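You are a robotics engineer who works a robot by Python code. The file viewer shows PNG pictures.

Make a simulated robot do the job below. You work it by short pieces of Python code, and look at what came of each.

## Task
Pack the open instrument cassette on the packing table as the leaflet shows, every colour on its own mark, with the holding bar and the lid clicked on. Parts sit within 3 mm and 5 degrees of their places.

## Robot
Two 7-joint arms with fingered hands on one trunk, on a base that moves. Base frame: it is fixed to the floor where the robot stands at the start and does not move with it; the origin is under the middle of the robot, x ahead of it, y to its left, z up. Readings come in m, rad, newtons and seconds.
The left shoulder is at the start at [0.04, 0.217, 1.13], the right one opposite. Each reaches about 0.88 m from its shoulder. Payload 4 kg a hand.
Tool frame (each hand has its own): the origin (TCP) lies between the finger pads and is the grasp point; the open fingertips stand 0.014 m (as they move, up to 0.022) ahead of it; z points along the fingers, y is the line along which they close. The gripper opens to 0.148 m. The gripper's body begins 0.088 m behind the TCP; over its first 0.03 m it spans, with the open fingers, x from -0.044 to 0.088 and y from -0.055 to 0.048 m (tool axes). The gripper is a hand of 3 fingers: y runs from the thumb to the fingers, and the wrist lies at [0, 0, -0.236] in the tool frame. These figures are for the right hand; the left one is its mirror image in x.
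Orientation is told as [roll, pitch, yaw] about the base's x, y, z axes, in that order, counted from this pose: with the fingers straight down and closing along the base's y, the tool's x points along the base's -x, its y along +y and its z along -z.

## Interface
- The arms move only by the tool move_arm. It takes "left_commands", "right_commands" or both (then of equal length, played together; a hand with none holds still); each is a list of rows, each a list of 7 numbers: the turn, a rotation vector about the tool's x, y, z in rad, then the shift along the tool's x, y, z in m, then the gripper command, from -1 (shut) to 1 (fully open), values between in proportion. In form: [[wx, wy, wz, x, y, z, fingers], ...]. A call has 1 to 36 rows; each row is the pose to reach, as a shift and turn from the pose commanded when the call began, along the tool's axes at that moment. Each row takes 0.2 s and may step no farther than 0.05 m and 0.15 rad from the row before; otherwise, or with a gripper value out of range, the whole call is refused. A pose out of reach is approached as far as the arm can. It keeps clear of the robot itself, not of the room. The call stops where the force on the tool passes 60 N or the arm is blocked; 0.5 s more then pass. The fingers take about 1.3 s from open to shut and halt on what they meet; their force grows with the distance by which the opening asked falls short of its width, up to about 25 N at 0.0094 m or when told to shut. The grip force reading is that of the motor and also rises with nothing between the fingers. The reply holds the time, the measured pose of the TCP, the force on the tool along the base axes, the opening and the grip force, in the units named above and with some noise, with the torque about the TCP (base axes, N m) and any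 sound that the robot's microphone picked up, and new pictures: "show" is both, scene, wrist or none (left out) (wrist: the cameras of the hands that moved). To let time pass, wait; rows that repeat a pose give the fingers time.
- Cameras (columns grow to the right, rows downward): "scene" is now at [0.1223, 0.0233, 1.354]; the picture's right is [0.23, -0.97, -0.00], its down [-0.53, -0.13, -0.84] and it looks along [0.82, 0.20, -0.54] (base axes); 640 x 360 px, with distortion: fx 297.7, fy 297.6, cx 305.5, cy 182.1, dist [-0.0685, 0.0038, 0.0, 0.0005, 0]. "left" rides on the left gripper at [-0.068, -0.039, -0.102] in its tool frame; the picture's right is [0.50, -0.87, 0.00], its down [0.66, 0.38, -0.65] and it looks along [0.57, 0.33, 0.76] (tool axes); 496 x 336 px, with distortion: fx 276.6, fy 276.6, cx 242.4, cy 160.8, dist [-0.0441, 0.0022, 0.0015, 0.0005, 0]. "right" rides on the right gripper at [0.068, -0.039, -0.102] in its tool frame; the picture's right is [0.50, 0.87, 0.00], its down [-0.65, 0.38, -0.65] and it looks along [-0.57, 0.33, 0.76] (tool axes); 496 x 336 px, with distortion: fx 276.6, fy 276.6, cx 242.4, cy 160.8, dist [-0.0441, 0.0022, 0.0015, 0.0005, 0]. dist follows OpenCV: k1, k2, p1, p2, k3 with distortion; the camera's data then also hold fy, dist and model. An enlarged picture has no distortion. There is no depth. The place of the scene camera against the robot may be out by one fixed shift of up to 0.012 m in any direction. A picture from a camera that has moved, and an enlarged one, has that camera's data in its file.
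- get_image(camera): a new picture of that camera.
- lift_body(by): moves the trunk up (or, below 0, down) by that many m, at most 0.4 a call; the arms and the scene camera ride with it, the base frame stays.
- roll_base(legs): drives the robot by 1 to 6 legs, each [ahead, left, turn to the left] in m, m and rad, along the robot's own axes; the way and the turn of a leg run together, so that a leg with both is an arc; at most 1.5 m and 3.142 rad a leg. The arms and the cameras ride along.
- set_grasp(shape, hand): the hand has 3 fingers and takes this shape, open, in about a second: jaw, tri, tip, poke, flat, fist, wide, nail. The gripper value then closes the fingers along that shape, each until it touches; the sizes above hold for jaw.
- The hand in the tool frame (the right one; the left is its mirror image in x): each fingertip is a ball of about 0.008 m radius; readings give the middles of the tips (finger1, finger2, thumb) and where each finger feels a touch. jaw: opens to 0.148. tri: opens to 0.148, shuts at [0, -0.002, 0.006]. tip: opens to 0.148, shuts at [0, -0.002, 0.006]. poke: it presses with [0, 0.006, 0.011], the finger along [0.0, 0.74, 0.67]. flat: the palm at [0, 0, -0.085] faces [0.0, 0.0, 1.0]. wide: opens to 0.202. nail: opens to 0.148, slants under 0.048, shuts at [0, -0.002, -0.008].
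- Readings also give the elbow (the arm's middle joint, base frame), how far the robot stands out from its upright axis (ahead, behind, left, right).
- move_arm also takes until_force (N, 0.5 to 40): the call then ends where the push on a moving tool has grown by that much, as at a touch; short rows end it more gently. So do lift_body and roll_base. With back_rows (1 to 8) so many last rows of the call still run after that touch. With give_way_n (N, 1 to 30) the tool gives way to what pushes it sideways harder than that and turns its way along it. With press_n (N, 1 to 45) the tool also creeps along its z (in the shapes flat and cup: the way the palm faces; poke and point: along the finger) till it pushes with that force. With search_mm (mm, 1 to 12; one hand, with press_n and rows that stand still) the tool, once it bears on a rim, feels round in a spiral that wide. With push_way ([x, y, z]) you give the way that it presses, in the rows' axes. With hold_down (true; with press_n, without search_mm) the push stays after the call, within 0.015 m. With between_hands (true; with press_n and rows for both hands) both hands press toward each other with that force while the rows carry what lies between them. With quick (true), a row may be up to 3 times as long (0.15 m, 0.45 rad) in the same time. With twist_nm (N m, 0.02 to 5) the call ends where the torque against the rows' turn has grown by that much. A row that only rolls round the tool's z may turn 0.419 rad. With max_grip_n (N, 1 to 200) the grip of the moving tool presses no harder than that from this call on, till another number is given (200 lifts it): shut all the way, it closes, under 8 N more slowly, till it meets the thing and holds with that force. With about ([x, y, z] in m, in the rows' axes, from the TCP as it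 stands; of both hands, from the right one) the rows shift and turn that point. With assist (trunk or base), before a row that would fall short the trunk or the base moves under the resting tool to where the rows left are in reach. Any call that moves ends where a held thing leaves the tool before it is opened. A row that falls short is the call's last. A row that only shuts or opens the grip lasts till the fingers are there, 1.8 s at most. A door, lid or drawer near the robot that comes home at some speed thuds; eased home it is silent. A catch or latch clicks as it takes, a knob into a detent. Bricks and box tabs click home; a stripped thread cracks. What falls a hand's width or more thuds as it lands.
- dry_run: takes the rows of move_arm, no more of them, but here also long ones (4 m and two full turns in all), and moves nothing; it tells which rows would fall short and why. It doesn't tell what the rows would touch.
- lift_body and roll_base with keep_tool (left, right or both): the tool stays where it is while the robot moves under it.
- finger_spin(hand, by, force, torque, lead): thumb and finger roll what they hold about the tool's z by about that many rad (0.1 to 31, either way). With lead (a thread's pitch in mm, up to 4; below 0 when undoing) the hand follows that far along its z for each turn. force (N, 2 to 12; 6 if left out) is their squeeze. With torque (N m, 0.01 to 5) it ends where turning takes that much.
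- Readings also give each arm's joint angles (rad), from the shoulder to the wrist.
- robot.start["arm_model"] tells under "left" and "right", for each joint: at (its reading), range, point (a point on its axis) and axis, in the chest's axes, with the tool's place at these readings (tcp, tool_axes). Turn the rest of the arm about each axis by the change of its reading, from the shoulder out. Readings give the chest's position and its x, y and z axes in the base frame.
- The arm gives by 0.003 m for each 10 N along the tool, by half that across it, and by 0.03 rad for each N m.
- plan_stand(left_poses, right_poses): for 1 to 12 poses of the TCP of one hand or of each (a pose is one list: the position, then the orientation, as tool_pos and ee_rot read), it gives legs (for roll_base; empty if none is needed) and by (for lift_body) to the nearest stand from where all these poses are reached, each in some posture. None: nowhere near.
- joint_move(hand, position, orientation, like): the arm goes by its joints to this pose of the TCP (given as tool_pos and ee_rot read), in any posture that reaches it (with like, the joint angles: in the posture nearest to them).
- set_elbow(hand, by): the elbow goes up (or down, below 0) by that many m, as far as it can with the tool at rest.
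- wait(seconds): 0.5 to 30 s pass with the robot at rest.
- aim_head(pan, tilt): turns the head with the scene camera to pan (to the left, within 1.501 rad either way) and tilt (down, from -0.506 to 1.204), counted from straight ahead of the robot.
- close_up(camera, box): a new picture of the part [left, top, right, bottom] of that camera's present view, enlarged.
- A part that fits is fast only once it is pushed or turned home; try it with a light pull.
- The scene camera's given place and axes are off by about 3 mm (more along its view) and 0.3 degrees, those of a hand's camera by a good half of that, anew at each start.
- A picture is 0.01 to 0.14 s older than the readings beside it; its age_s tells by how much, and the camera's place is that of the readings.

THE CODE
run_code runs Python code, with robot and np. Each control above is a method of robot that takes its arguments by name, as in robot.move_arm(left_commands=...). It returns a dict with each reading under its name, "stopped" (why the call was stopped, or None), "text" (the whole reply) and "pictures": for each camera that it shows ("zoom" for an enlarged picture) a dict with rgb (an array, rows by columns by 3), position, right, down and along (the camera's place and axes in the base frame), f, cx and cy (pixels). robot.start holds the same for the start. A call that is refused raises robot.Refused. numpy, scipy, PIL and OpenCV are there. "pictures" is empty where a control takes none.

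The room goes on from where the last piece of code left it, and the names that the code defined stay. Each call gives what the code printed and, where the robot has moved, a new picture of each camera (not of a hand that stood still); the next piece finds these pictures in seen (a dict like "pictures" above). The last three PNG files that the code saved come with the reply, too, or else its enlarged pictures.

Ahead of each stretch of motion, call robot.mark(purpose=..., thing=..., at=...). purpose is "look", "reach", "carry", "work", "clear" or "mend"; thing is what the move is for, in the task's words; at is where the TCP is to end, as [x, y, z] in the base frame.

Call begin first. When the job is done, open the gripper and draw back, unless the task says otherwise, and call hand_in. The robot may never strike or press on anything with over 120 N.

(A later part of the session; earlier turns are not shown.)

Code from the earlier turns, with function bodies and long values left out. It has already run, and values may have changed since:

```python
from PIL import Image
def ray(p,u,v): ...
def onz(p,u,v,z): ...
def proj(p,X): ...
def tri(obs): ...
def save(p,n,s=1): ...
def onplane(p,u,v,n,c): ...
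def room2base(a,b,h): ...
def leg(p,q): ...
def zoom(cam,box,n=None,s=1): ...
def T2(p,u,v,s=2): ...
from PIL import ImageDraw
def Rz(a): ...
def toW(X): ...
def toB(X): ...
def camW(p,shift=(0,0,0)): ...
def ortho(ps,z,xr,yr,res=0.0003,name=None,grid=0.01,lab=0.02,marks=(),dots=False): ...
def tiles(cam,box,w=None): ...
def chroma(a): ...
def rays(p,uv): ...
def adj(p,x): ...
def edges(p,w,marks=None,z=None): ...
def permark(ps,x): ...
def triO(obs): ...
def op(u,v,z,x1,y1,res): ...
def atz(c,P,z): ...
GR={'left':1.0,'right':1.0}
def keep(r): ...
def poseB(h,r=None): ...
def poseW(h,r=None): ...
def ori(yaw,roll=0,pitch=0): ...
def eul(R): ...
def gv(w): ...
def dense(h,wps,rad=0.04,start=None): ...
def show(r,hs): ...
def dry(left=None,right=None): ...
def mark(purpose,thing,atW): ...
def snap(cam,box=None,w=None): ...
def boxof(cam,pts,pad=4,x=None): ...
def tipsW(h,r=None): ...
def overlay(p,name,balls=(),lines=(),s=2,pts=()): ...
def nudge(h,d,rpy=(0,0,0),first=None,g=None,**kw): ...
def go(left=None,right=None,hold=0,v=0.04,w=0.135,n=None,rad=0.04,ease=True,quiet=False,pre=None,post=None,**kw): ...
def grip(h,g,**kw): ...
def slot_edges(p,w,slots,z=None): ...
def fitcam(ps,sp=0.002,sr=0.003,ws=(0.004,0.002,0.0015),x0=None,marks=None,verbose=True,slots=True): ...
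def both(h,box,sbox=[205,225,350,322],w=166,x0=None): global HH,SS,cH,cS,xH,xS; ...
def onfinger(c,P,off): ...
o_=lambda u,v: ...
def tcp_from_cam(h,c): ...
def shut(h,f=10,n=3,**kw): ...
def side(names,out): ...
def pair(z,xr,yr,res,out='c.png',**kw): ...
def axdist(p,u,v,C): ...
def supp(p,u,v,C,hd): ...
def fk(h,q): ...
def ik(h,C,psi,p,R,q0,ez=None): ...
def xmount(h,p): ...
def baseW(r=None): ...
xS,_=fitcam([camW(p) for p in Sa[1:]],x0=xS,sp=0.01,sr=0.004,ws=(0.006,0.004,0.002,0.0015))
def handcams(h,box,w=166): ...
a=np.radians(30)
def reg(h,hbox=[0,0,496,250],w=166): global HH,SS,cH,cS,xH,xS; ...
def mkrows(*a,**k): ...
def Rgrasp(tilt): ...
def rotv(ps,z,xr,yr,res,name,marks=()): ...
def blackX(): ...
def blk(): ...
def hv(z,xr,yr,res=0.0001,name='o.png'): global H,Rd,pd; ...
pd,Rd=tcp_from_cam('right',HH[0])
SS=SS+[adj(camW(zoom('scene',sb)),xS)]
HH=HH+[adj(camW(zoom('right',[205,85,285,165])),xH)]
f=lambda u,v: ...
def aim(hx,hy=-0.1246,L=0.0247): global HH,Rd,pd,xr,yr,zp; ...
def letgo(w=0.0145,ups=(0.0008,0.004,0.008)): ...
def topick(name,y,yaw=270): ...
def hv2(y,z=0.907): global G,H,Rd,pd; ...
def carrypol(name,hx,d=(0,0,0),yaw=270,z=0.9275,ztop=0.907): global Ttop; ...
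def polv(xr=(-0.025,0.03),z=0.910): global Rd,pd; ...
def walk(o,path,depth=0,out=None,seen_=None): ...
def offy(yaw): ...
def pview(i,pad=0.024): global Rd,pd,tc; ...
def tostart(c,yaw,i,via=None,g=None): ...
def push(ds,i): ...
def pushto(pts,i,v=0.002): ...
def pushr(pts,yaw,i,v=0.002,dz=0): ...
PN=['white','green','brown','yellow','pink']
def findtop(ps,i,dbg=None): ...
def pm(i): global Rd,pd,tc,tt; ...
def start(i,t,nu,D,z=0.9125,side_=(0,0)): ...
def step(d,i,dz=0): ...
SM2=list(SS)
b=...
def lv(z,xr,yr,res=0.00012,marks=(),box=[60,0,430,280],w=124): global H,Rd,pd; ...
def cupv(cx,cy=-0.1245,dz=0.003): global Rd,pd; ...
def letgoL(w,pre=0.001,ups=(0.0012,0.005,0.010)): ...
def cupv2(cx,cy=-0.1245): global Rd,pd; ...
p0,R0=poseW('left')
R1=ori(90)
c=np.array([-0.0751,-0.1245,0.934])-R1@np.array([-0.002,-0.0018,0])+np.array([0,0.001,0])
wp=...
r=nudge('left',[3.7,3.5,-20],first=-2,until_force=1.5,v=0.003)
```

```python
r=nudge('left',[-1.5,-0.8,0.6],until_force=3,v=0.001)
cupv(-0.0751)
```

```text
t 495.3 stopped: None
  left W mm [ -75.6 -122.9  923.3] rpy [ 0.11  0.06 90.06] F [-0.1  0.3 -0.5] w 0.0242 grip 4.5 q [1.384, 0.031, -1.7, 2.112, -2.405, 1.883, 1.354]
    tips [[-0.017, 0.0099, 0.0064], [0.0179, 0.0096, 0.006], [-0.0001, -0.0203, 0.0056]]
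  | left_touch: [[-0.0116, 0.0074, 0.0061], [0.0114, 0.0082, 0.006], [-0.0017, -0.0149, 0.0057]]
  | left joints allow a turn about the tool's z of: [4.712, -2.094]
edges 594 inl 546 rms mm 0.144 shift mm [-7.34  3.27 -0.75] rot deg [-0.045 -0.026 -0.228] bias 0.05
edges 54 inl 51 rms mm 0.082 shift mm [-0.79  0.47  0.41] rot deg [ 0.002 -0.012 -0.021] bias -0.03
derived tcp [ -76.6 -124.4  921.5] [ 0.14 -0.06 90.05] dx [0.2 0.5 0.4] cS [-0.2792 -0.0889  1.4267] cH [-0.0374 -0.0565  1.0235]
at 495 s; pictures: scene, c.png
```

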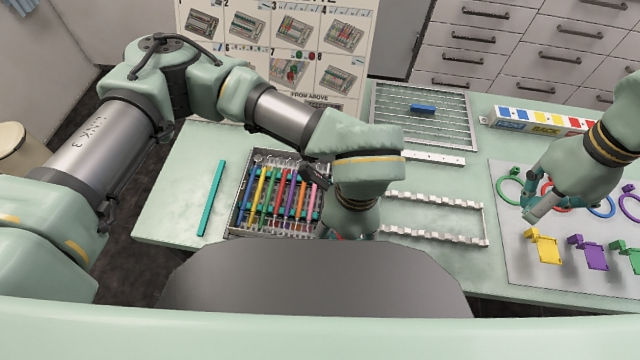

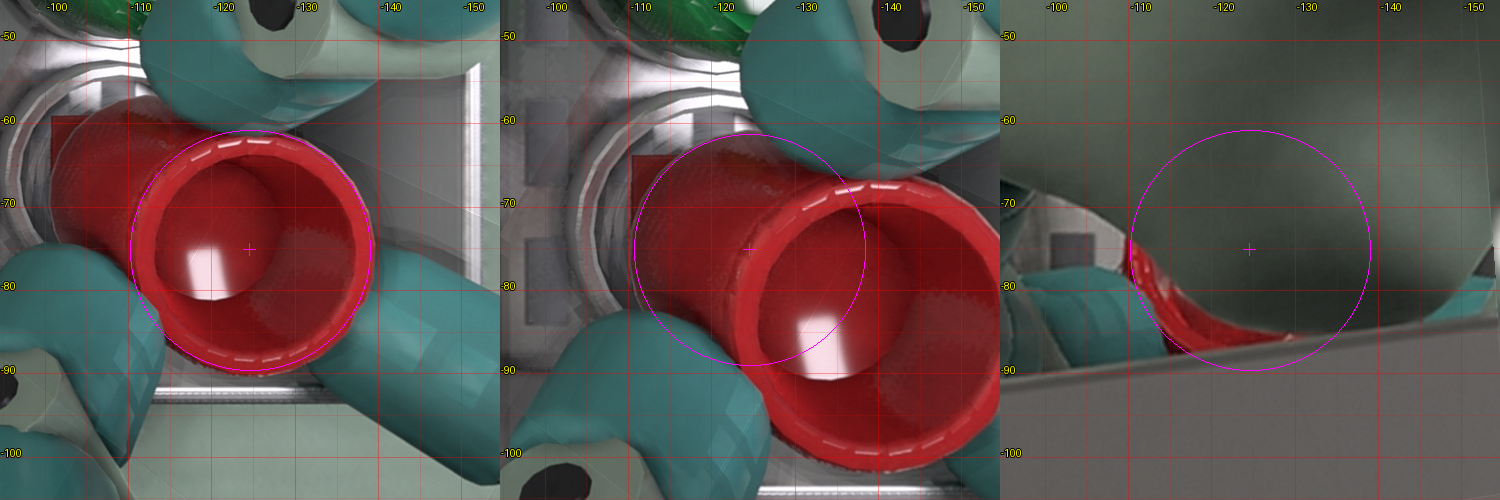

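```python
mark('clear','red cup',[-0.0756,-0.123,0.935])
r=letgoL(0.031,pre=0.0008,ups=(0.001,0.005,0.012))
reg('left',[0,0,496,280],w=124)
ortho(HH,0.9063,(-0.1,0.03),(-0.16,-0.09),0.00014,'c.png',marks=[(-0.0751,-0.1245),(-0.0371,-0.1245)],grid=0.005,lab=0.01)
im=Image.open('c.png');d_=ImageDraw.Draw(im)
for cx in(-0.0751,-0.0371):
    u,v,R_=(-0.09+0.1245)/0.00014,(0.03-cx)/0.00014,14.4/0.14;d_.ellipse([u-R_,v-R_,u+R_,v+R_],outline=(255,0,255))
im.save('c.png')
```

```text
t 496.9 stopped: None
  left W mm [ -77.5 -124.4  932.9] rpy [ 0.11  0.06 90.06] F [-0.1 -0.4 -0.5] w 0.0302 grip 0.0 q [1.403, 0.028, -1.679, 2.126, -2.386, 1.901, 1.358]
    tips [[-0.0207, 0.011, 0.0055], [0.0203, 0.0106, 0.006], [-0.0003, -0.023, 0.006]]
  | left joints allow a turn about the tool's z of: [4.712, -2.094]
edges 584 inl 535 rms mm 0.145 shift mm [-7.27  3.07 -0.8 ] rot deg [-0.023 -0.018 -0.223] bias 0.04
edges 46 inl 45 rms mm 0.033 shift mm [-2.8   0.43 -1.47] rot deg [ 0.018  0.032 -0.045] bias -0.03
derived tcp [ -78.3 -124.6  933.3] [ 0.13  0.05 90.02] dx [-1.8  0.4 -1.5] cS [-0.2792 -0.0891  1.4266] cH [-0.0391 -0.0565  1.0351]
at 497 s; pictures: scene, left, c.png
```

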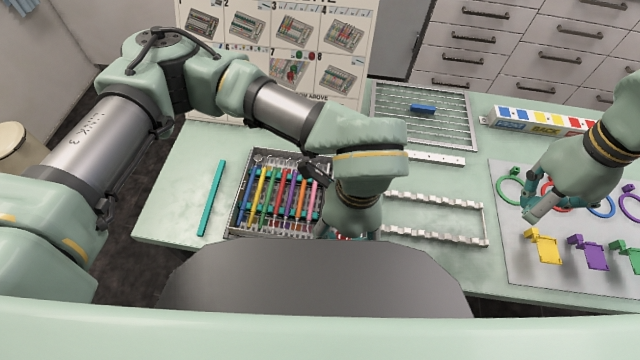

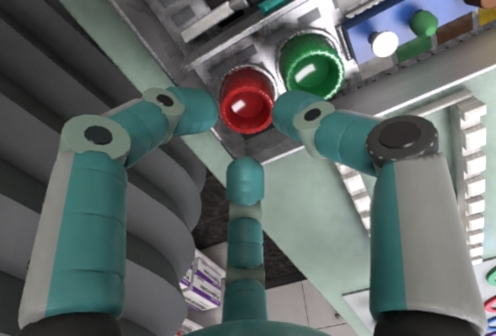

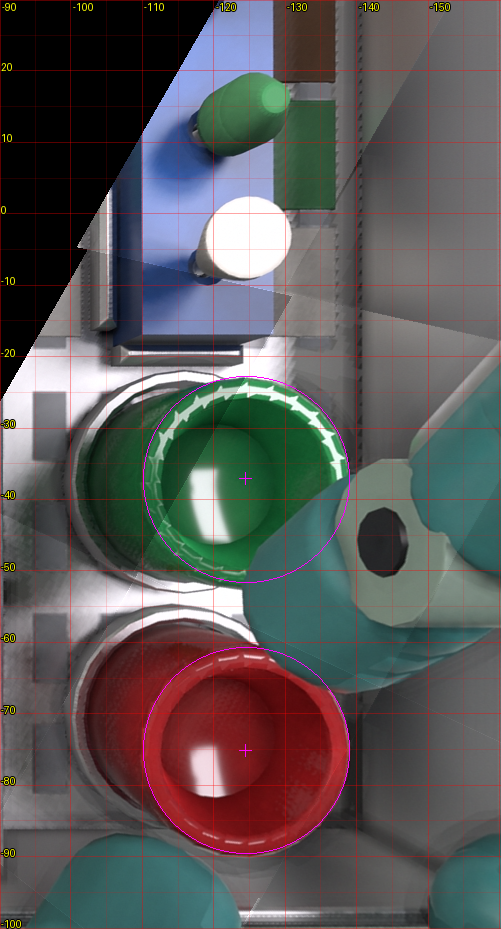

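```python
sb=boxof('scene',[[x,y,z] for x in(-0.025,0.025) for y in(0.07,0.1) for z in (0.895,0.912)],pad=2)
Zp=adj(camW(zoom('scene',sb,'z1.png',2)),xS)
ortho(Zp,0.908,(-0.02,0.02),(0.07,0.10),0.00006,'t1.png',grid=0.001,lab=0.005)
ortho(SM2,0.908,(-0.02,0.02),(0.07,0.10),0.00006,'t2.png',grid=0.001,lab=0.005)
ortho(SM2,0.908,(-0.02,0.02),(-0.105,-0.075),0.00006,'t3.png',grid=0.001,lab=0.005)
side(['t1.png','t2.png','t3.png'],'c.png')
zoom('scene',[298,90,350,138],'z2.png',2)
```

```text
at 497 s; pictures: z1.png, c.png, z2.png
```

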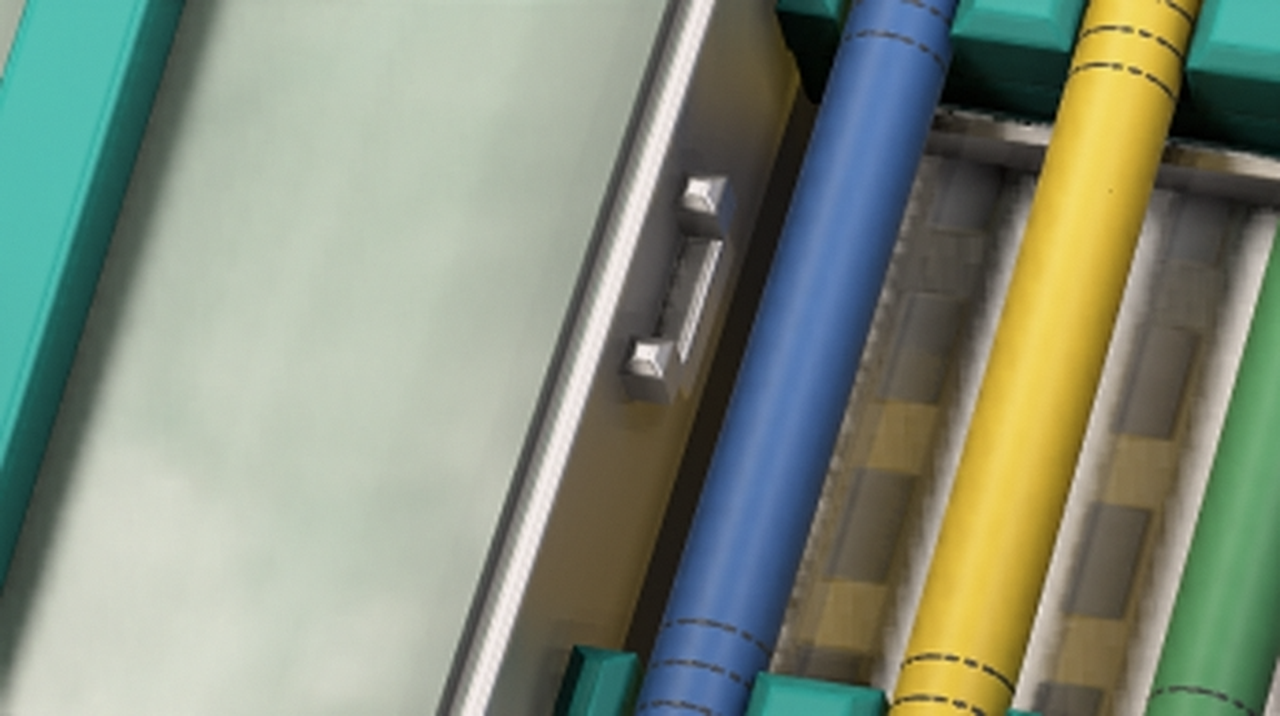

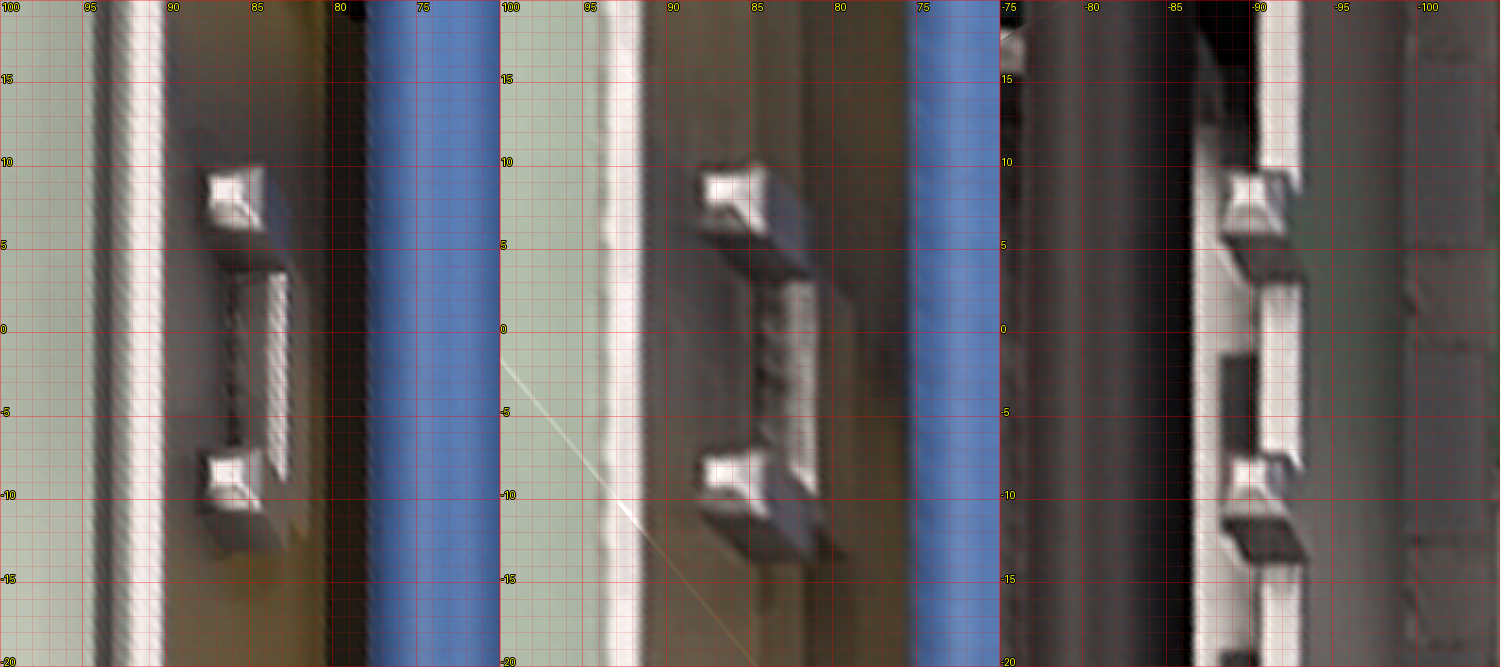

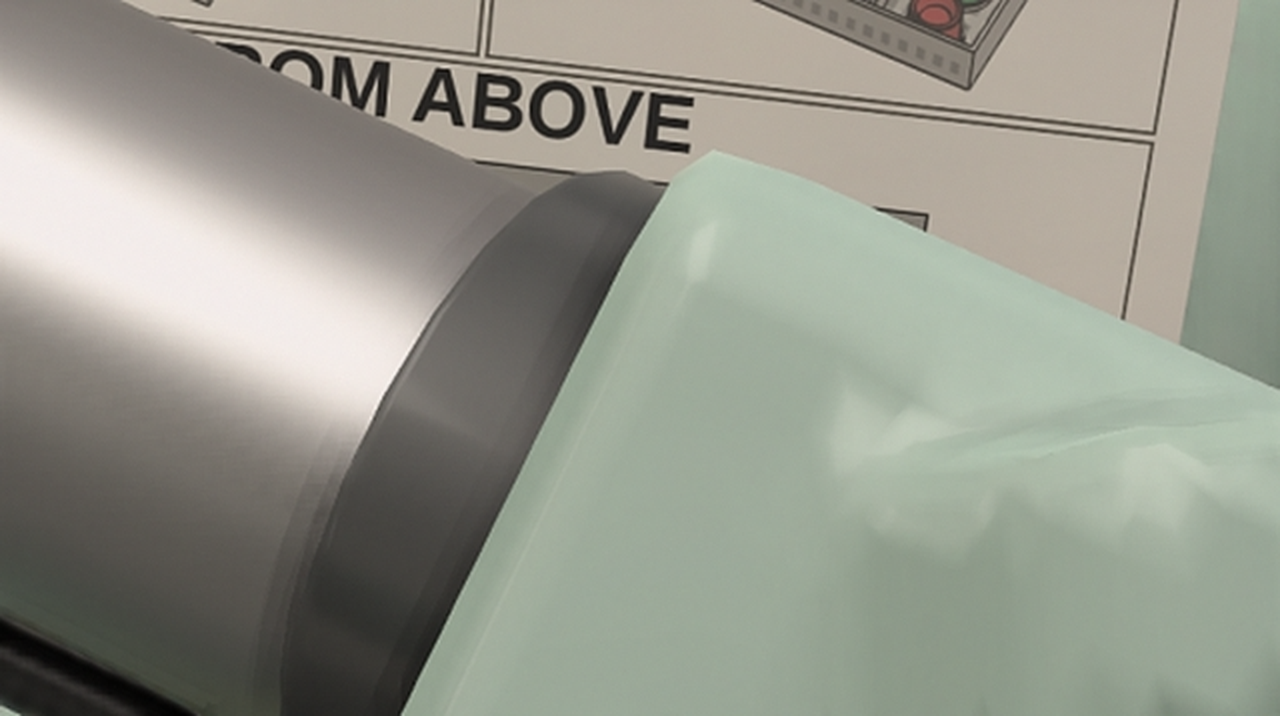

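```python
mark('reach','holding bar',[-0.0255,0.159,0.895])
p0,R0=poseW('left');R1=ori(2.8)
c=np.array([-0.0255,0.159,0.918])
wp=[(np.r_[p0[:2],0.955],R0,GR['left']),(np.array([-0.03,0.14,0.958]),ori(8),gv(0.029)),(c,R1,None)]
r=dry(left=wp+[(c-[0,0,0.025],R1,None)]);assert 'every row' in r['text']
r=go(left=wp,v=0.03,rad=0.02,hold=1)
lv(0.8875,(-0.125,0.08),(0.115,0.195),0.0002,box=[0,0,496,300]);print((pd+Rd@np.array([-0.002,-0.0015,0]))*1e3)
reg(None)
for i in range(5): print(PN[i],findtop(SS,i))
```

```text
15 every row is in reach
left fingertips at the last pose, as now bent (base frame): [[0.758, 0.068, 0.889], [0.797, 0.058, 0.889], [0.787, 0.096, 0.889]]
t 500.3 stopped: None
  left W mm [-23.6 160.6 919.8] rpy [-0.06 -0.17  2.5 ] F [-0.2  1.   0.2] w 0.0302 grip 0.1 q [1.691, 0.826, -2.061, 2.225, -2.169, 1.422, -0.654]
    tips [[-0.0197, 0.011, 0.0057], [0.019, 0.0111, 0.0055], [-0.0003, -0.023, 0.006]]
  | left joints allow a turn about the tool's z of: [2.443, -4.363]
derived [-23.1 161.9 919.2] [-0.14 -0.13  2.58] cam [  46.4  126.2 1021.4]
[-21.0289 160.4772 919.1614]
edges 914 inl 865 rms mm 0.127 shift mm [-7.15  3.16 -0.64] rot deg [-0.028 -0.004 -0.239] bias 0.03
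white (array([0.1, 2.3]), 67.56)
green (array([-2.2, -1.5]), 110.32)
brown (array([2.1, 0.9]), 56.32)
yellow (array([ 2.3, -0.1]), 68.01)
pink (array([1.5, 2.3]), 53.33)
at 500 s; pictures: scene, left, o.png
```

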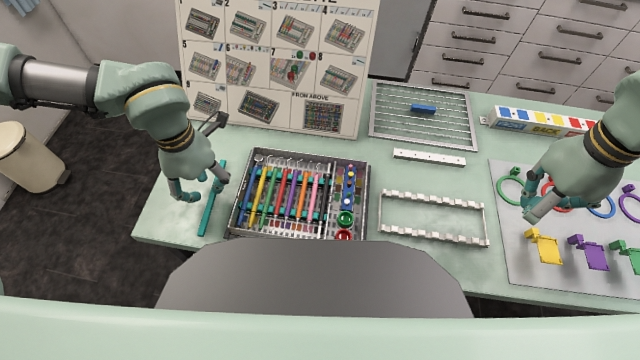

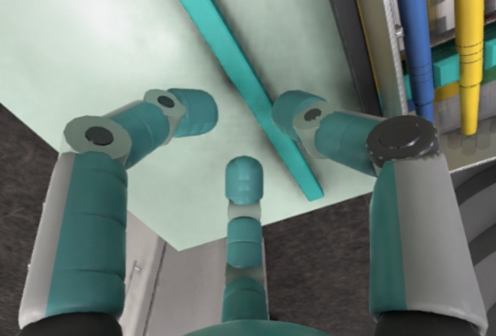

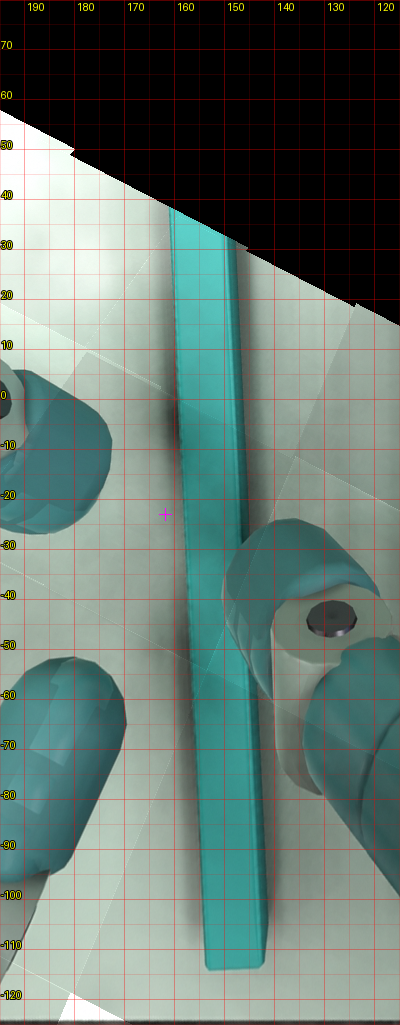

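```python
print(poseW('left'))
```

```text
(array([-0.0236,  0.1606,  0.9198]), array([[-0.999 , -0.0437,  0.003 ],
       [-0.0437,  0.999 , -0.0009],
       [-0.003 , -0.001 , -1.    ]]))
at 500 s; pictures: none, as the robot has not moved
```

```python
r=robot.get_image(camera='left');save(r['pictures']['left']['rgb'],'l.png') if False else None
from PIL import Image
Image.fromarray(r['pictures']['left']['rgb']).resize((992,672),Image.LANCZOS).save('l.png')
r=robot.get_image(camera='scene');Image.fromarray(r['pictures']['scene']['rgb']).resize((1280,720),Image.LANCZOS).save('s.png')
```

```text
at 500 s; pictures: l.png, s.png
```

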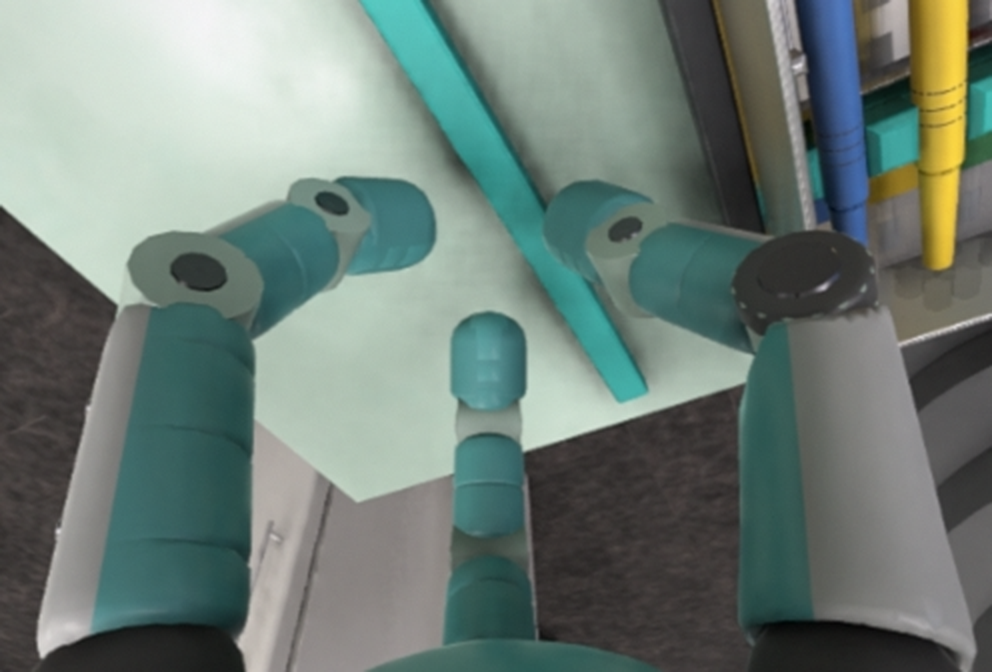

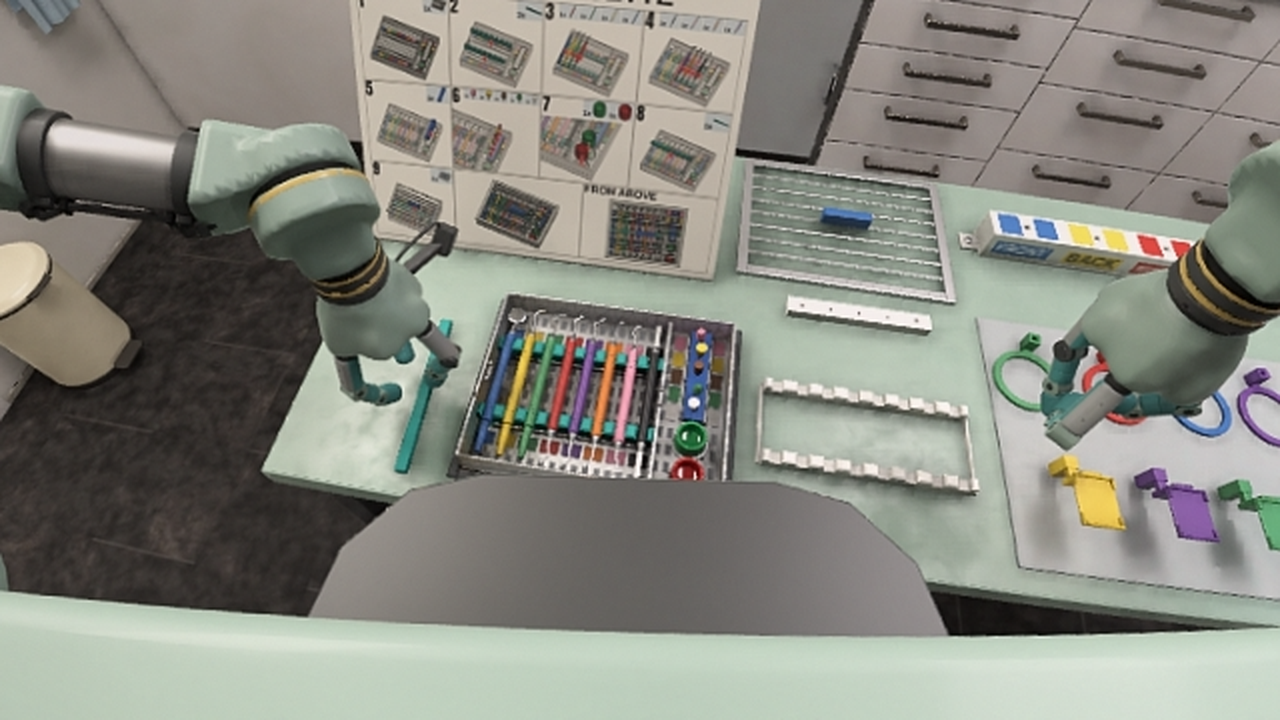

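```python
mark('reach','holding bar',[-0.027,0.158,0.894])
r=nudge('left',[-3.5,-2.6,-28],(0,0,0.3),first=-8,until_force=3,v=0.006)
print(r['text'][:900])
lv(0.8875,(-0.13,0.02),(0.115,0.195),res=0.0002,box=[100,0,400,260])
```

```text
t 502.4 stopped: stopped in row 7 (left hand): the force on the tool changed by as much as was asked; the commanded pose now lies on the row's line, as far along as the tool got
  left W mm [-27.8 157.6 893.6] rpy [-0.06 -0.11  3.13] F [ 0.2 -0.2  0.1] w 0.0306 grip 0.0 q [1.628, 0.81, -2.073, 2.215, -2.231, 1.396, -0.604]
    tips [[-0.0197, 0.011, 0.0057], [0.019, 0.0111, 0.0055], [-0.0003, -0.023, 0.006]]
  | left_touch: [-, -, [0.0015, -0.0246, 0.0145]]
  | left joints allow a turn about the tool's z of: [2.618, -4.189]
  | stopped in row 7 (left hand): the force on the tool changed by as much as was asked; the commanded pose now lies on the row's line, as far along as the tool got
time_s: 502.4
left_tool_pos: [0.7852, 0.0744, 0.8943]
left_ee_rot: [-0.001, -0.002, 2.89]
left_wrist_force: [-0.1, 0.2, 0.1]
left_wrist_torque: [0.03, -0.01, -0.01]
left_width: 0.0306
left_finger_force: 0.0
left_shape: jaw
left_fingertips: [[-0.0197, 0.011, 0.0057], [0.019, 0.0111, 0.0055], [-0.0003, -0.023, 0.006]]
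left_touch: [-, -, [0.0015, -0.0246, 0.0145]]
left_joint angles: [1.628, 0.81, -2.073, 2.215, -2.231, 1.396, -0.604]
left_elbow: [0.8072, -0.184, 1.2447]
right_tool_pos: [0.9412, 0.6267, 1.0098]
right_ee_rot: [-0.002, 0.0, -1.491]
right_wrist_force: [0.4, 0.0, 0.7]
right_wrist_torque: [-0.02, -0.01, -0.01]
right_width: 0.0
right_finger_force: 0.0
right_shape: poke
right_fingertips: [[0.0168, 0.0094, -0.0321], [-0.0171, 0.0081, -0.0312], [-0.0004, -0.0001, 0.0069]]
right_joint angles: [1.22, 1.393, -1.168, 2.391, -2.251, 2.026, 0.061]
right_elbow: [1.1581, 0.8073, 1.2222]
left
derived [-26.1 158.6 893.5] [-0.05 -0.15  3.14] cam [ 43.7 123.5 995.7]
at 502 s; pictures: scene, left, o.png
```

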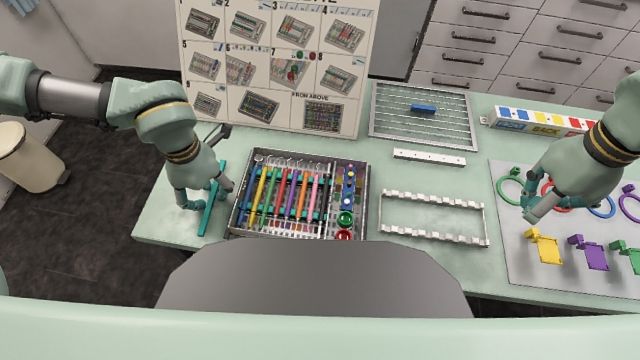

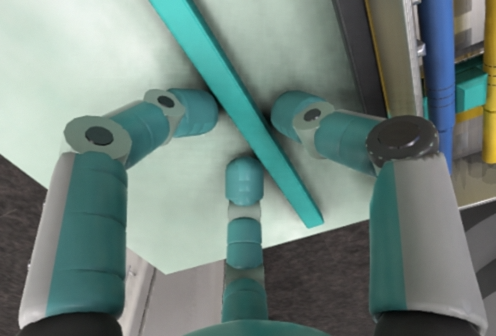

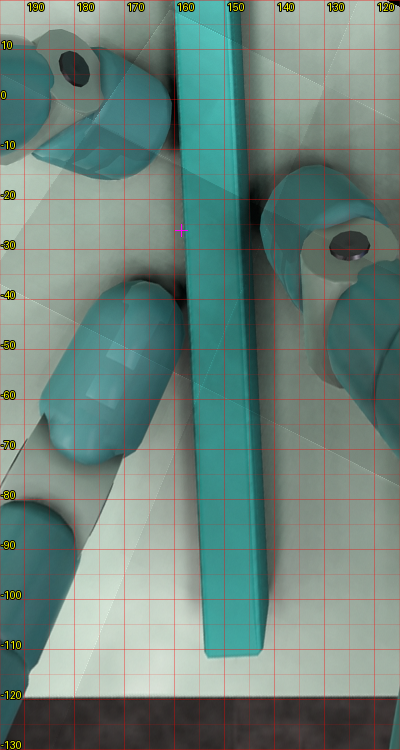

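```python
r=shut('left',3,n=4,press_n=3)
print([l for l in r['text'].split('\n') if 'left_' in l])
```

```text
t 504.1 stopped: None
  left W mm [-26.2 157.5 894.2] rpy [-0.06 -0.11  3.13] F [ 0.5 -0.8  1.6] w 0.0153 grip 3.3 q [1.627, 0.808, -2.072, 2.215, -2.231, 1.395, -0.602]
    tips [[-0.0131, 0.0081, 0.0049], [0.0107, 0.0067, 0.0058], [-0.0007, -0.0167, 0.0057]]
  | left_mean force: [0.69, -0.11, 3.88]
  | left_touch: [[-0.0127, 0.0016, 0.0066], [0.0109, 0.0017, 0.0068], [0.0004, -0.0128, 0.0093]]
  | right_mean force: [0.1, -0.23, 0.19]
  | left joints allow a turn about the tool's z of: [2.618, -4.189]
['left_tool_pos: [0.7837, 0.0749, 0.8949]', 'left_ee_rot: [-0.001, -0.002, 2.89]', 'left_wrist_force: [-0.2, 0.9, 1.6]', 'left_mean force: [0.69, -0.11, 3.88]', 'left_wrist_torque: [-0.01, -0.04, 0.02]', 'left_width: 0.0153', 'left_finger_force: 3.3', 'left_shape: jaw', 'left_fingertips: [[-0.0131, 0.0081, 0.0049], [0.0107, 0.0067, 0.0058], [-0.0007, -0.0167, 0.0057]]', 'left_touch: [[-0.0127, 0.0016, 0.0066], [0.0109, 0.0017, 0.0068], [0.0004, -0.0128, 0.0093]]', 'left_joint angles: [1.627, 0.808, -2.072, 2.215, -2.231, 1.395, -0.602]', 'left_elbow: [0.8057, -0.1826, 1.2462]']
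at 504 s; pictures: scene, left
```

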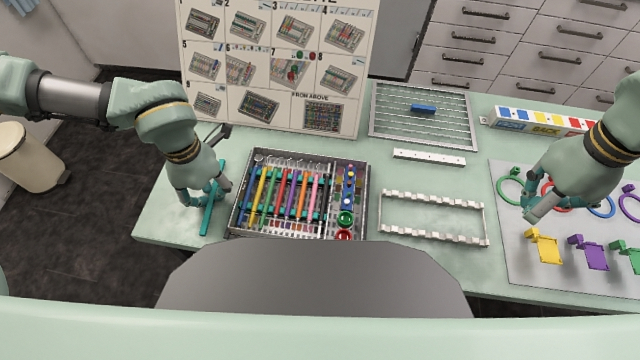

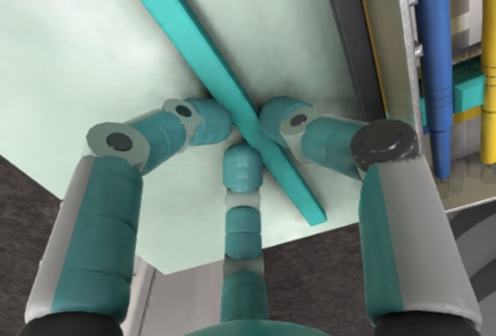

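```python
reg('left',hbox=[100,0,496,260],w=132)
pair(0.8875,(-0.125,0.08),(0.115,0.195),0.0002,marks=[tcp_from_cam('left',HH[0])[0][:2]],grid=0.005,lab=0.01)
ortho(SS,0.906,(-0.03,0.03),(-0.11,0.11),0.00015,'seat.png',grid=0.005,lab=0.01)
print(poseW('left'))
```

```text
edges 903 inl 853 rms mm 0.127 shift mm [-7.02  3.03 -0.47] rot deg [-0.016  0.011 -0.235] bias 0.03
edges 22 inl 18 rms mm 0.133 shift mm [-0.17  2.1   0.1 ] rot deg [ 0.022  0.004 -0.003] bias 0.02
derived tcp [-26.2 159.5 893.5] [-0.15 -0.12  3.05] dx [-0.1  1.1  0.1] cS [-0.2796 -0.0872  1.4269] cH [0.0436 0.1244 0.9957]
(array([-0.0262,  0.1575,  0.8942]), array([[-0.9985, -0.0547,  0.0021],
       [-0.0547,  0.9985, -0.0009],
       [-0.002 , -0.001 , -1.    ]]))
at 504 s; pictures: c.png, seat.png
```

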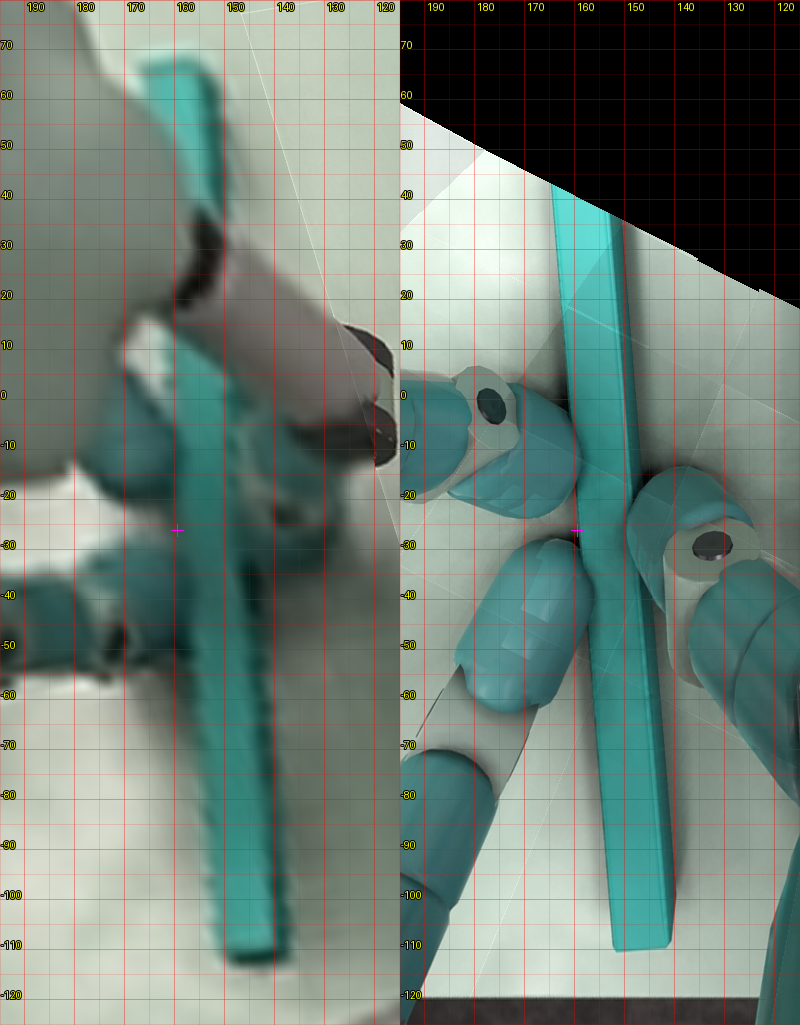

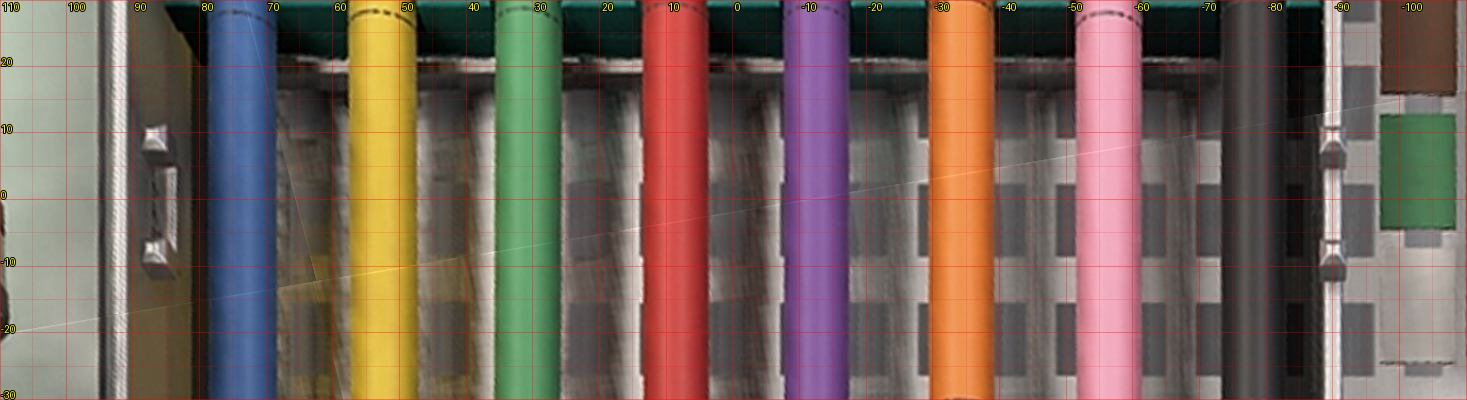

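```python
p0,R0=poseW('left')
tgt=np.array([-0.0063,-0.0065,0.931])
wp=[(p0+[0,0,0.022],R0),(np.array([-0.024,0.135,0.948]),ori(12)),(np.array([-0.0075,0.002,0.946]),ori(84)),(tgt,ori(88.4))]
print(dry(left=wp,v=0.03,w=0.14,rad=0.015)['text'][:400] if isinstance(dry(left=wp,v=0.03,w=0.14,rad=0.015),dict) else '')
print(len(mkrows('left',wp,0.03,0.14,None,0.015,True)))
```

```text
Traceback (most recent call last):
  File "code216", line 4, in <module>
    print(dry(left=wp,v=0.03,w=0.14,rad=0.015)['text'][:400] if isinstance(dry(left=wp,v=0.03,w=0.14,rad=0.015),dict) else '')
                                                                           ~~~^^^^^^^^^^^^^^^^^^^^^^^^^^^^^^^^^
TypeError: dry() got an unexpected keyword argument 'v'
at 504 s; pictures: none, as the robot has not moved
```

```python
x=dry(left=wp);print(x if not isinstance(x,dict) else x['text'][:400])
print(len(mkrows('left',wp,0.03,0.14,None,0.015,True)))
```

```text
14 every row is in reach
left fingertips at the last pose, as now bent (base frame): [[0.819, 0.222, 0.926], [0.826, 0.245, 0.925], [0.8, 0.242, 0.925]]
every row is in reach
left fingertips at the last pose, as now bent (base frame): [[0.819, 0.222, 0.926], [0.826, 0.245, 0.925], [0.8, 0.242, 0.925]]
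14
at 504 s; pictures: scene
```

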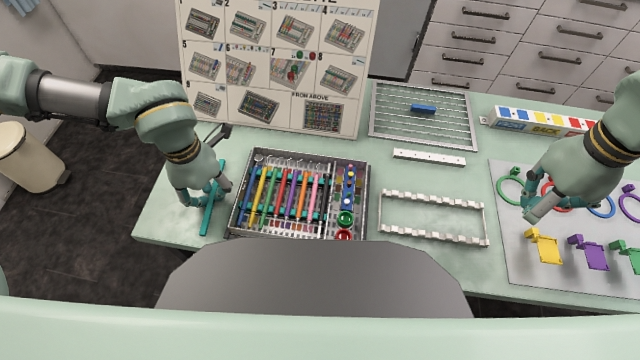

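```python
mark('carry','holding bar',[-0.0063,-0.0065,0.918])
r=go(left=wp,v=0.028,w=0.13,rad=0.015)
print([l for l in r['text'].split('\n') if 'left_touch' in l or 'width' in l])
reg('left',hbox=[60,0,460,280],w=134)
pd,Rd=tcp_from_cam('left',HH[0])
zt=pd[2]-0.006
pair(zt,(-0.03,0.03),(-0.105,0.105),0.00022,marks=[pd[:2],(0,0.088),(0,-0.0906)],grid=0.005,lab=0.01)
a=np.array(Image.open('t1.png'));b=np.array(Image.open('t2.png'));Image.fromarray(np.vstack([a,b])).save('c.png')
```

```text
t 507.6 stopped: None
  left W mm [ -6.8  -5.8 931.5] rpy [-0.17 -0.29 88.23] F [ 0.5 -1.2 -0.4] w 0.0161 grip 3.0 q [1.45, 0.382, -1.691, 2.115, -2.323, 1.803, 1.016]
    tips [[-0.0137, 0.0073, 0.0053], [0.0107, 0.0067, 0.0058], [-0.0007, -0.0167, 0.0057]]
  | left_touch: [[-0.0127, 0.0008, 0.0068], [0.0109, 0.0006, 0.0062], [0.0, -0.0113, 0.0072]]
  | left joints allow a turn about the tool's z of: [4.363, -2.443]
['left_width: 0.0161', 'left_touch: [[-0.0127, 0.0008, 0.0068], [0.0109, 0.0006, 0.0062], [0.0, -0.0113, 0.0072]]', 'right_width: 0.0']
edges 640 inl 604 rms mm 0.118 shift mm [-6.81  2.37 -0.06] rot deg [ 0.042  0.045 -0.217] bias 0.02
edges 246 inl 221 rms mm 0.097 shift mm [-1.39  1.36 -0.51] rot deg [0.064 0.006 0.051] bias 0.01
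derived tcp [ -7.5  -6.9 930.8] [-0.16 -0.45 88.28] dx [-0.4  1.3 -0.5] cS [-0.2786 -0.0888  1.4273] cH [0.0332 0.0591 1.0335]
Traceback (most recent call last):
  File "code218", line 8, in <module>
    a=np.array(Image.open('t1.png'));b=np.array(Image.open('t2.png'));Image.fromarray(np.vstack([a,b])).save('c.png')
               ~~~~~~~~~~^^^^^^^^^^
FileNotFoundError: [Errno 2] No such file or directory: 't1.png'
at 508 s; pictures: scene, left, c.png
```

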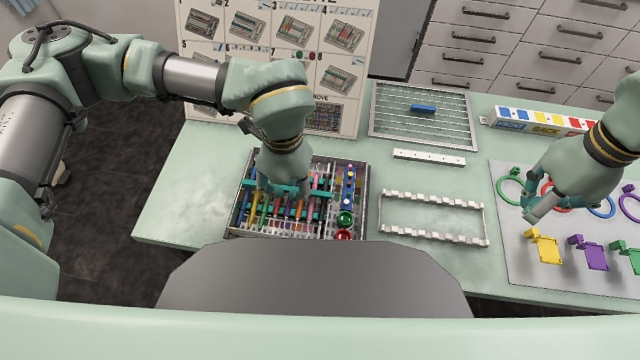

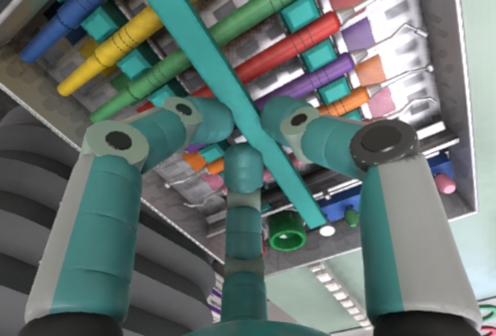

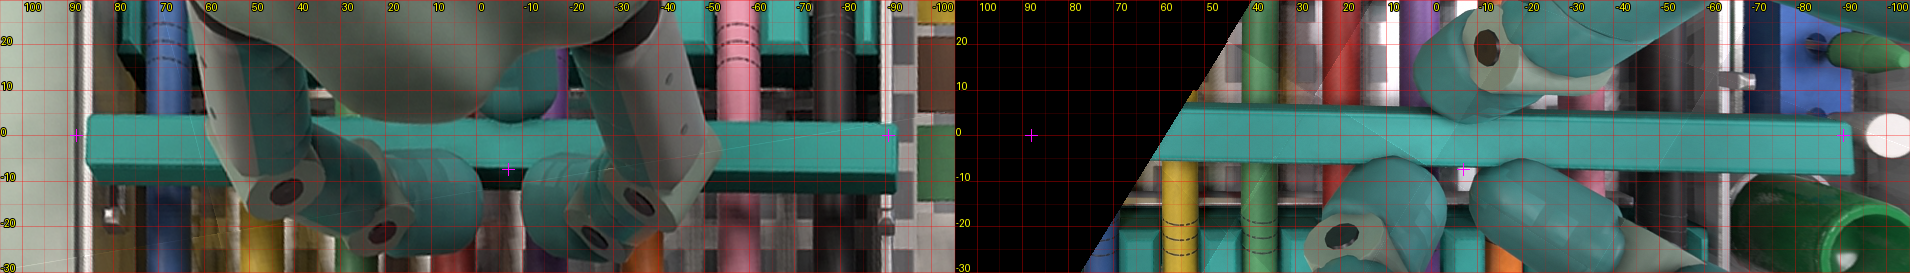

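```python
r=nudge('left',[1.1,1.3,-13.5],(0,0,0.5),first=-2,until_force=2.5,v=0.004)
print([l for l in r['text'].split('\n') if 'left_touch' in l or 'width' in l or 'sound' in l or 'click' in l])
reg('left',hbox=[60,0,460,280],w=134)
pd,Rd=tcp_from_cam('left',HH[0])
def pairv(z,xr,yr,res,out='c.png',**kw):
    ortho(SS,z,xr,yr,res,'t1.png',**kw);a=np.array(Image.open('t1.png'));ortho(HH,z,xr,yr,res,'t1.png',**kw);b=np.array(Image.open('t1.png'));Image.fromarray(np.vstack([a,b])).save(out)
    import os;os.remove('t1.png')
pairv(0.9106,(-0.03,0.03),(-0.105,0.105),0.00015,marks=[pd[:2],(0,0.088),(0,-0.0906)],grid=0.005,lab=0.01)
```

```text
t 509.4 stopped: stopped in row 6 (left hand): the force on the tool changed by as much as was asked; the commanded pose now lies on the row's line, as far along as the tool got
  left W mm [ -5.4  -5.8 918.2] rpy [-0.11 -0.4  88.63] F [-0.   1.5 -1.5] w 0.0161 grip 3.4 q [1.429, 0.382, -1.707, 2.098, -2.342, 1.787, 1.018]
    tips [[-0.0137, 0.0073, 0.0053], [0.0107, 0.0067, 0.0058], [-0.0007, -0.0167, 0.0057]]
  | left_touch: [[-0.0132, 0.0005, 0.006], [0.0113, 0.0014, 0.0062], [0.0, -0.0106, 0.0048]]
  | left joints allow a turn about the tool's z of: [4.363, -2.443]
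  | heard: snap
  | stopped in row 6 (left hand): the force on the tool changed by as much as was asked; the commanded pose now lies on the row's line, as far along as the tool got
['left_width: 0.0161', 'left_touch: [[-0.0132, 0.0005, 0.006], [0.0113, 0.0014, 0.0062], [0.0, -0.0106, 0.0048]]', 'right_width: 0.0']
edges 637 inl 617 rms mm 0.116 shift mm [-6.78  2.23  0.12] rot deg [ 0.063  0.056 -0.21 ] bias 0.03
edges 218 inl 193 rms mm 0.111 shift mm [-0.2  -0.74 -0.31] rot deg [-0.038 -0.052 -0.035] bias 0.00
derived tcp [ -6.2  -6.1 918.3] [-0.05 -0.48 88.7 ] dx [ 0.8 -0.8 -0.3] cS [-0.2786 -0.0888  1.4274] cH [0.0343 0.0601 1.0209]
at 509 s; pictures: scene, left, c.png
```

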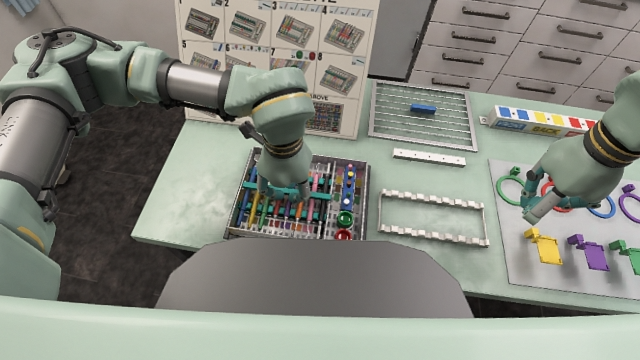

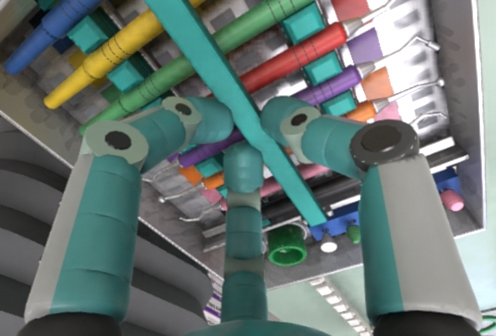

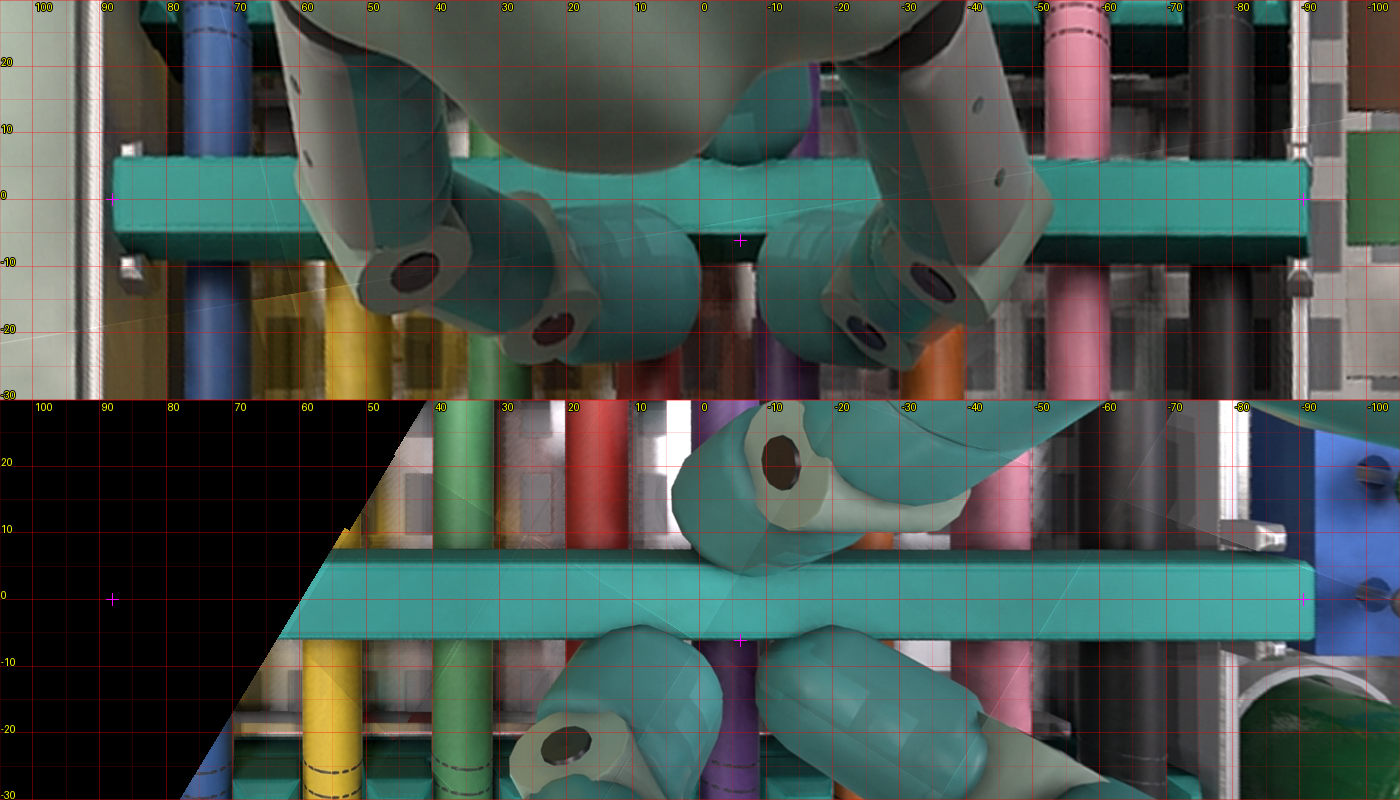

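```python
mark('work','holding bar',[-0.0054,-0.0058,0.920])
r=nudge('left',[0,0,2.5],hold=2,v=0.002)
print([l for l in r['text'].split('\n') if 'left_' in l and ('touch' in l or 'force' in l)])
reg('left',hbox=[60,0,460,280],w=134)
pd,Rd=tcp_from_cam('left',HH[0])
pairv(0.9106,(-0.03,0.03),(-0.105,0.105),0.00015,marks=[pd[:2],(0,0.088),(0,-0.0906)],grid=0.005,lab=0.01)
```

```text
t 511.0 stopped: None
  left W mm [ -6.5  -5.9 922.5] rpy [-0.29 -0.23 88.63] F [ 2.2 -0.   1.2] w 0.0154 grip 3.4 q [1.435, 0.384, -1.703, 2.105, -2.339, 1.791, 1.018]
    tips [[-0.0115, 0.0057, 0.005], [0.0096, 0.0061, 0.0042], [0.0004, -0.0162, 0.0056]]
  | left_mean force: [-0.84, 0.38, 0.89]
  | left_touch: [[-0.0112, 0.0007, 0.012], [0.0093, 0.001, 0.0113], [0.0, -0.0103, 0.0095]]
  | right_mean force: [0.2, -0.35, -0.21]
  | left joints allow a turn about the tool's z of: [4.363, -2.443]
['left_wrist_force: [-2.1, 0.7, 1.2]', 'left_mean force: [-0.84, 0.38, 0.89]', 'left_finger_force: 3.4', 'left_touch: [[-0.0112, 0.0007, 0.012], [0.0093, 0.001, 0.0113], [0.0, -0.0103, 0.0095]]']
edges 649 inl 617 rms mm 0.117 shift mm [-6.68  2.13  0.12] rot deg [ 0.069  0.066 -0.208] bias 0.02
edges 228 inl 203 rms mm 0.099 shift mm [-0.28 -0.64  0.06] rot deg [0.041 0.011 0.041] bias 0.00
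derived tcp [ -6.1  -6.3 922. ] [-0.15 -0.42 88.65] dx [ 0.7 -0.7  0.1] cS [-0.2783 -0.0893  1.4275] cH [0.0342 0.06   1.0246]
at 511 s; pictures: scene, left, c.png
```

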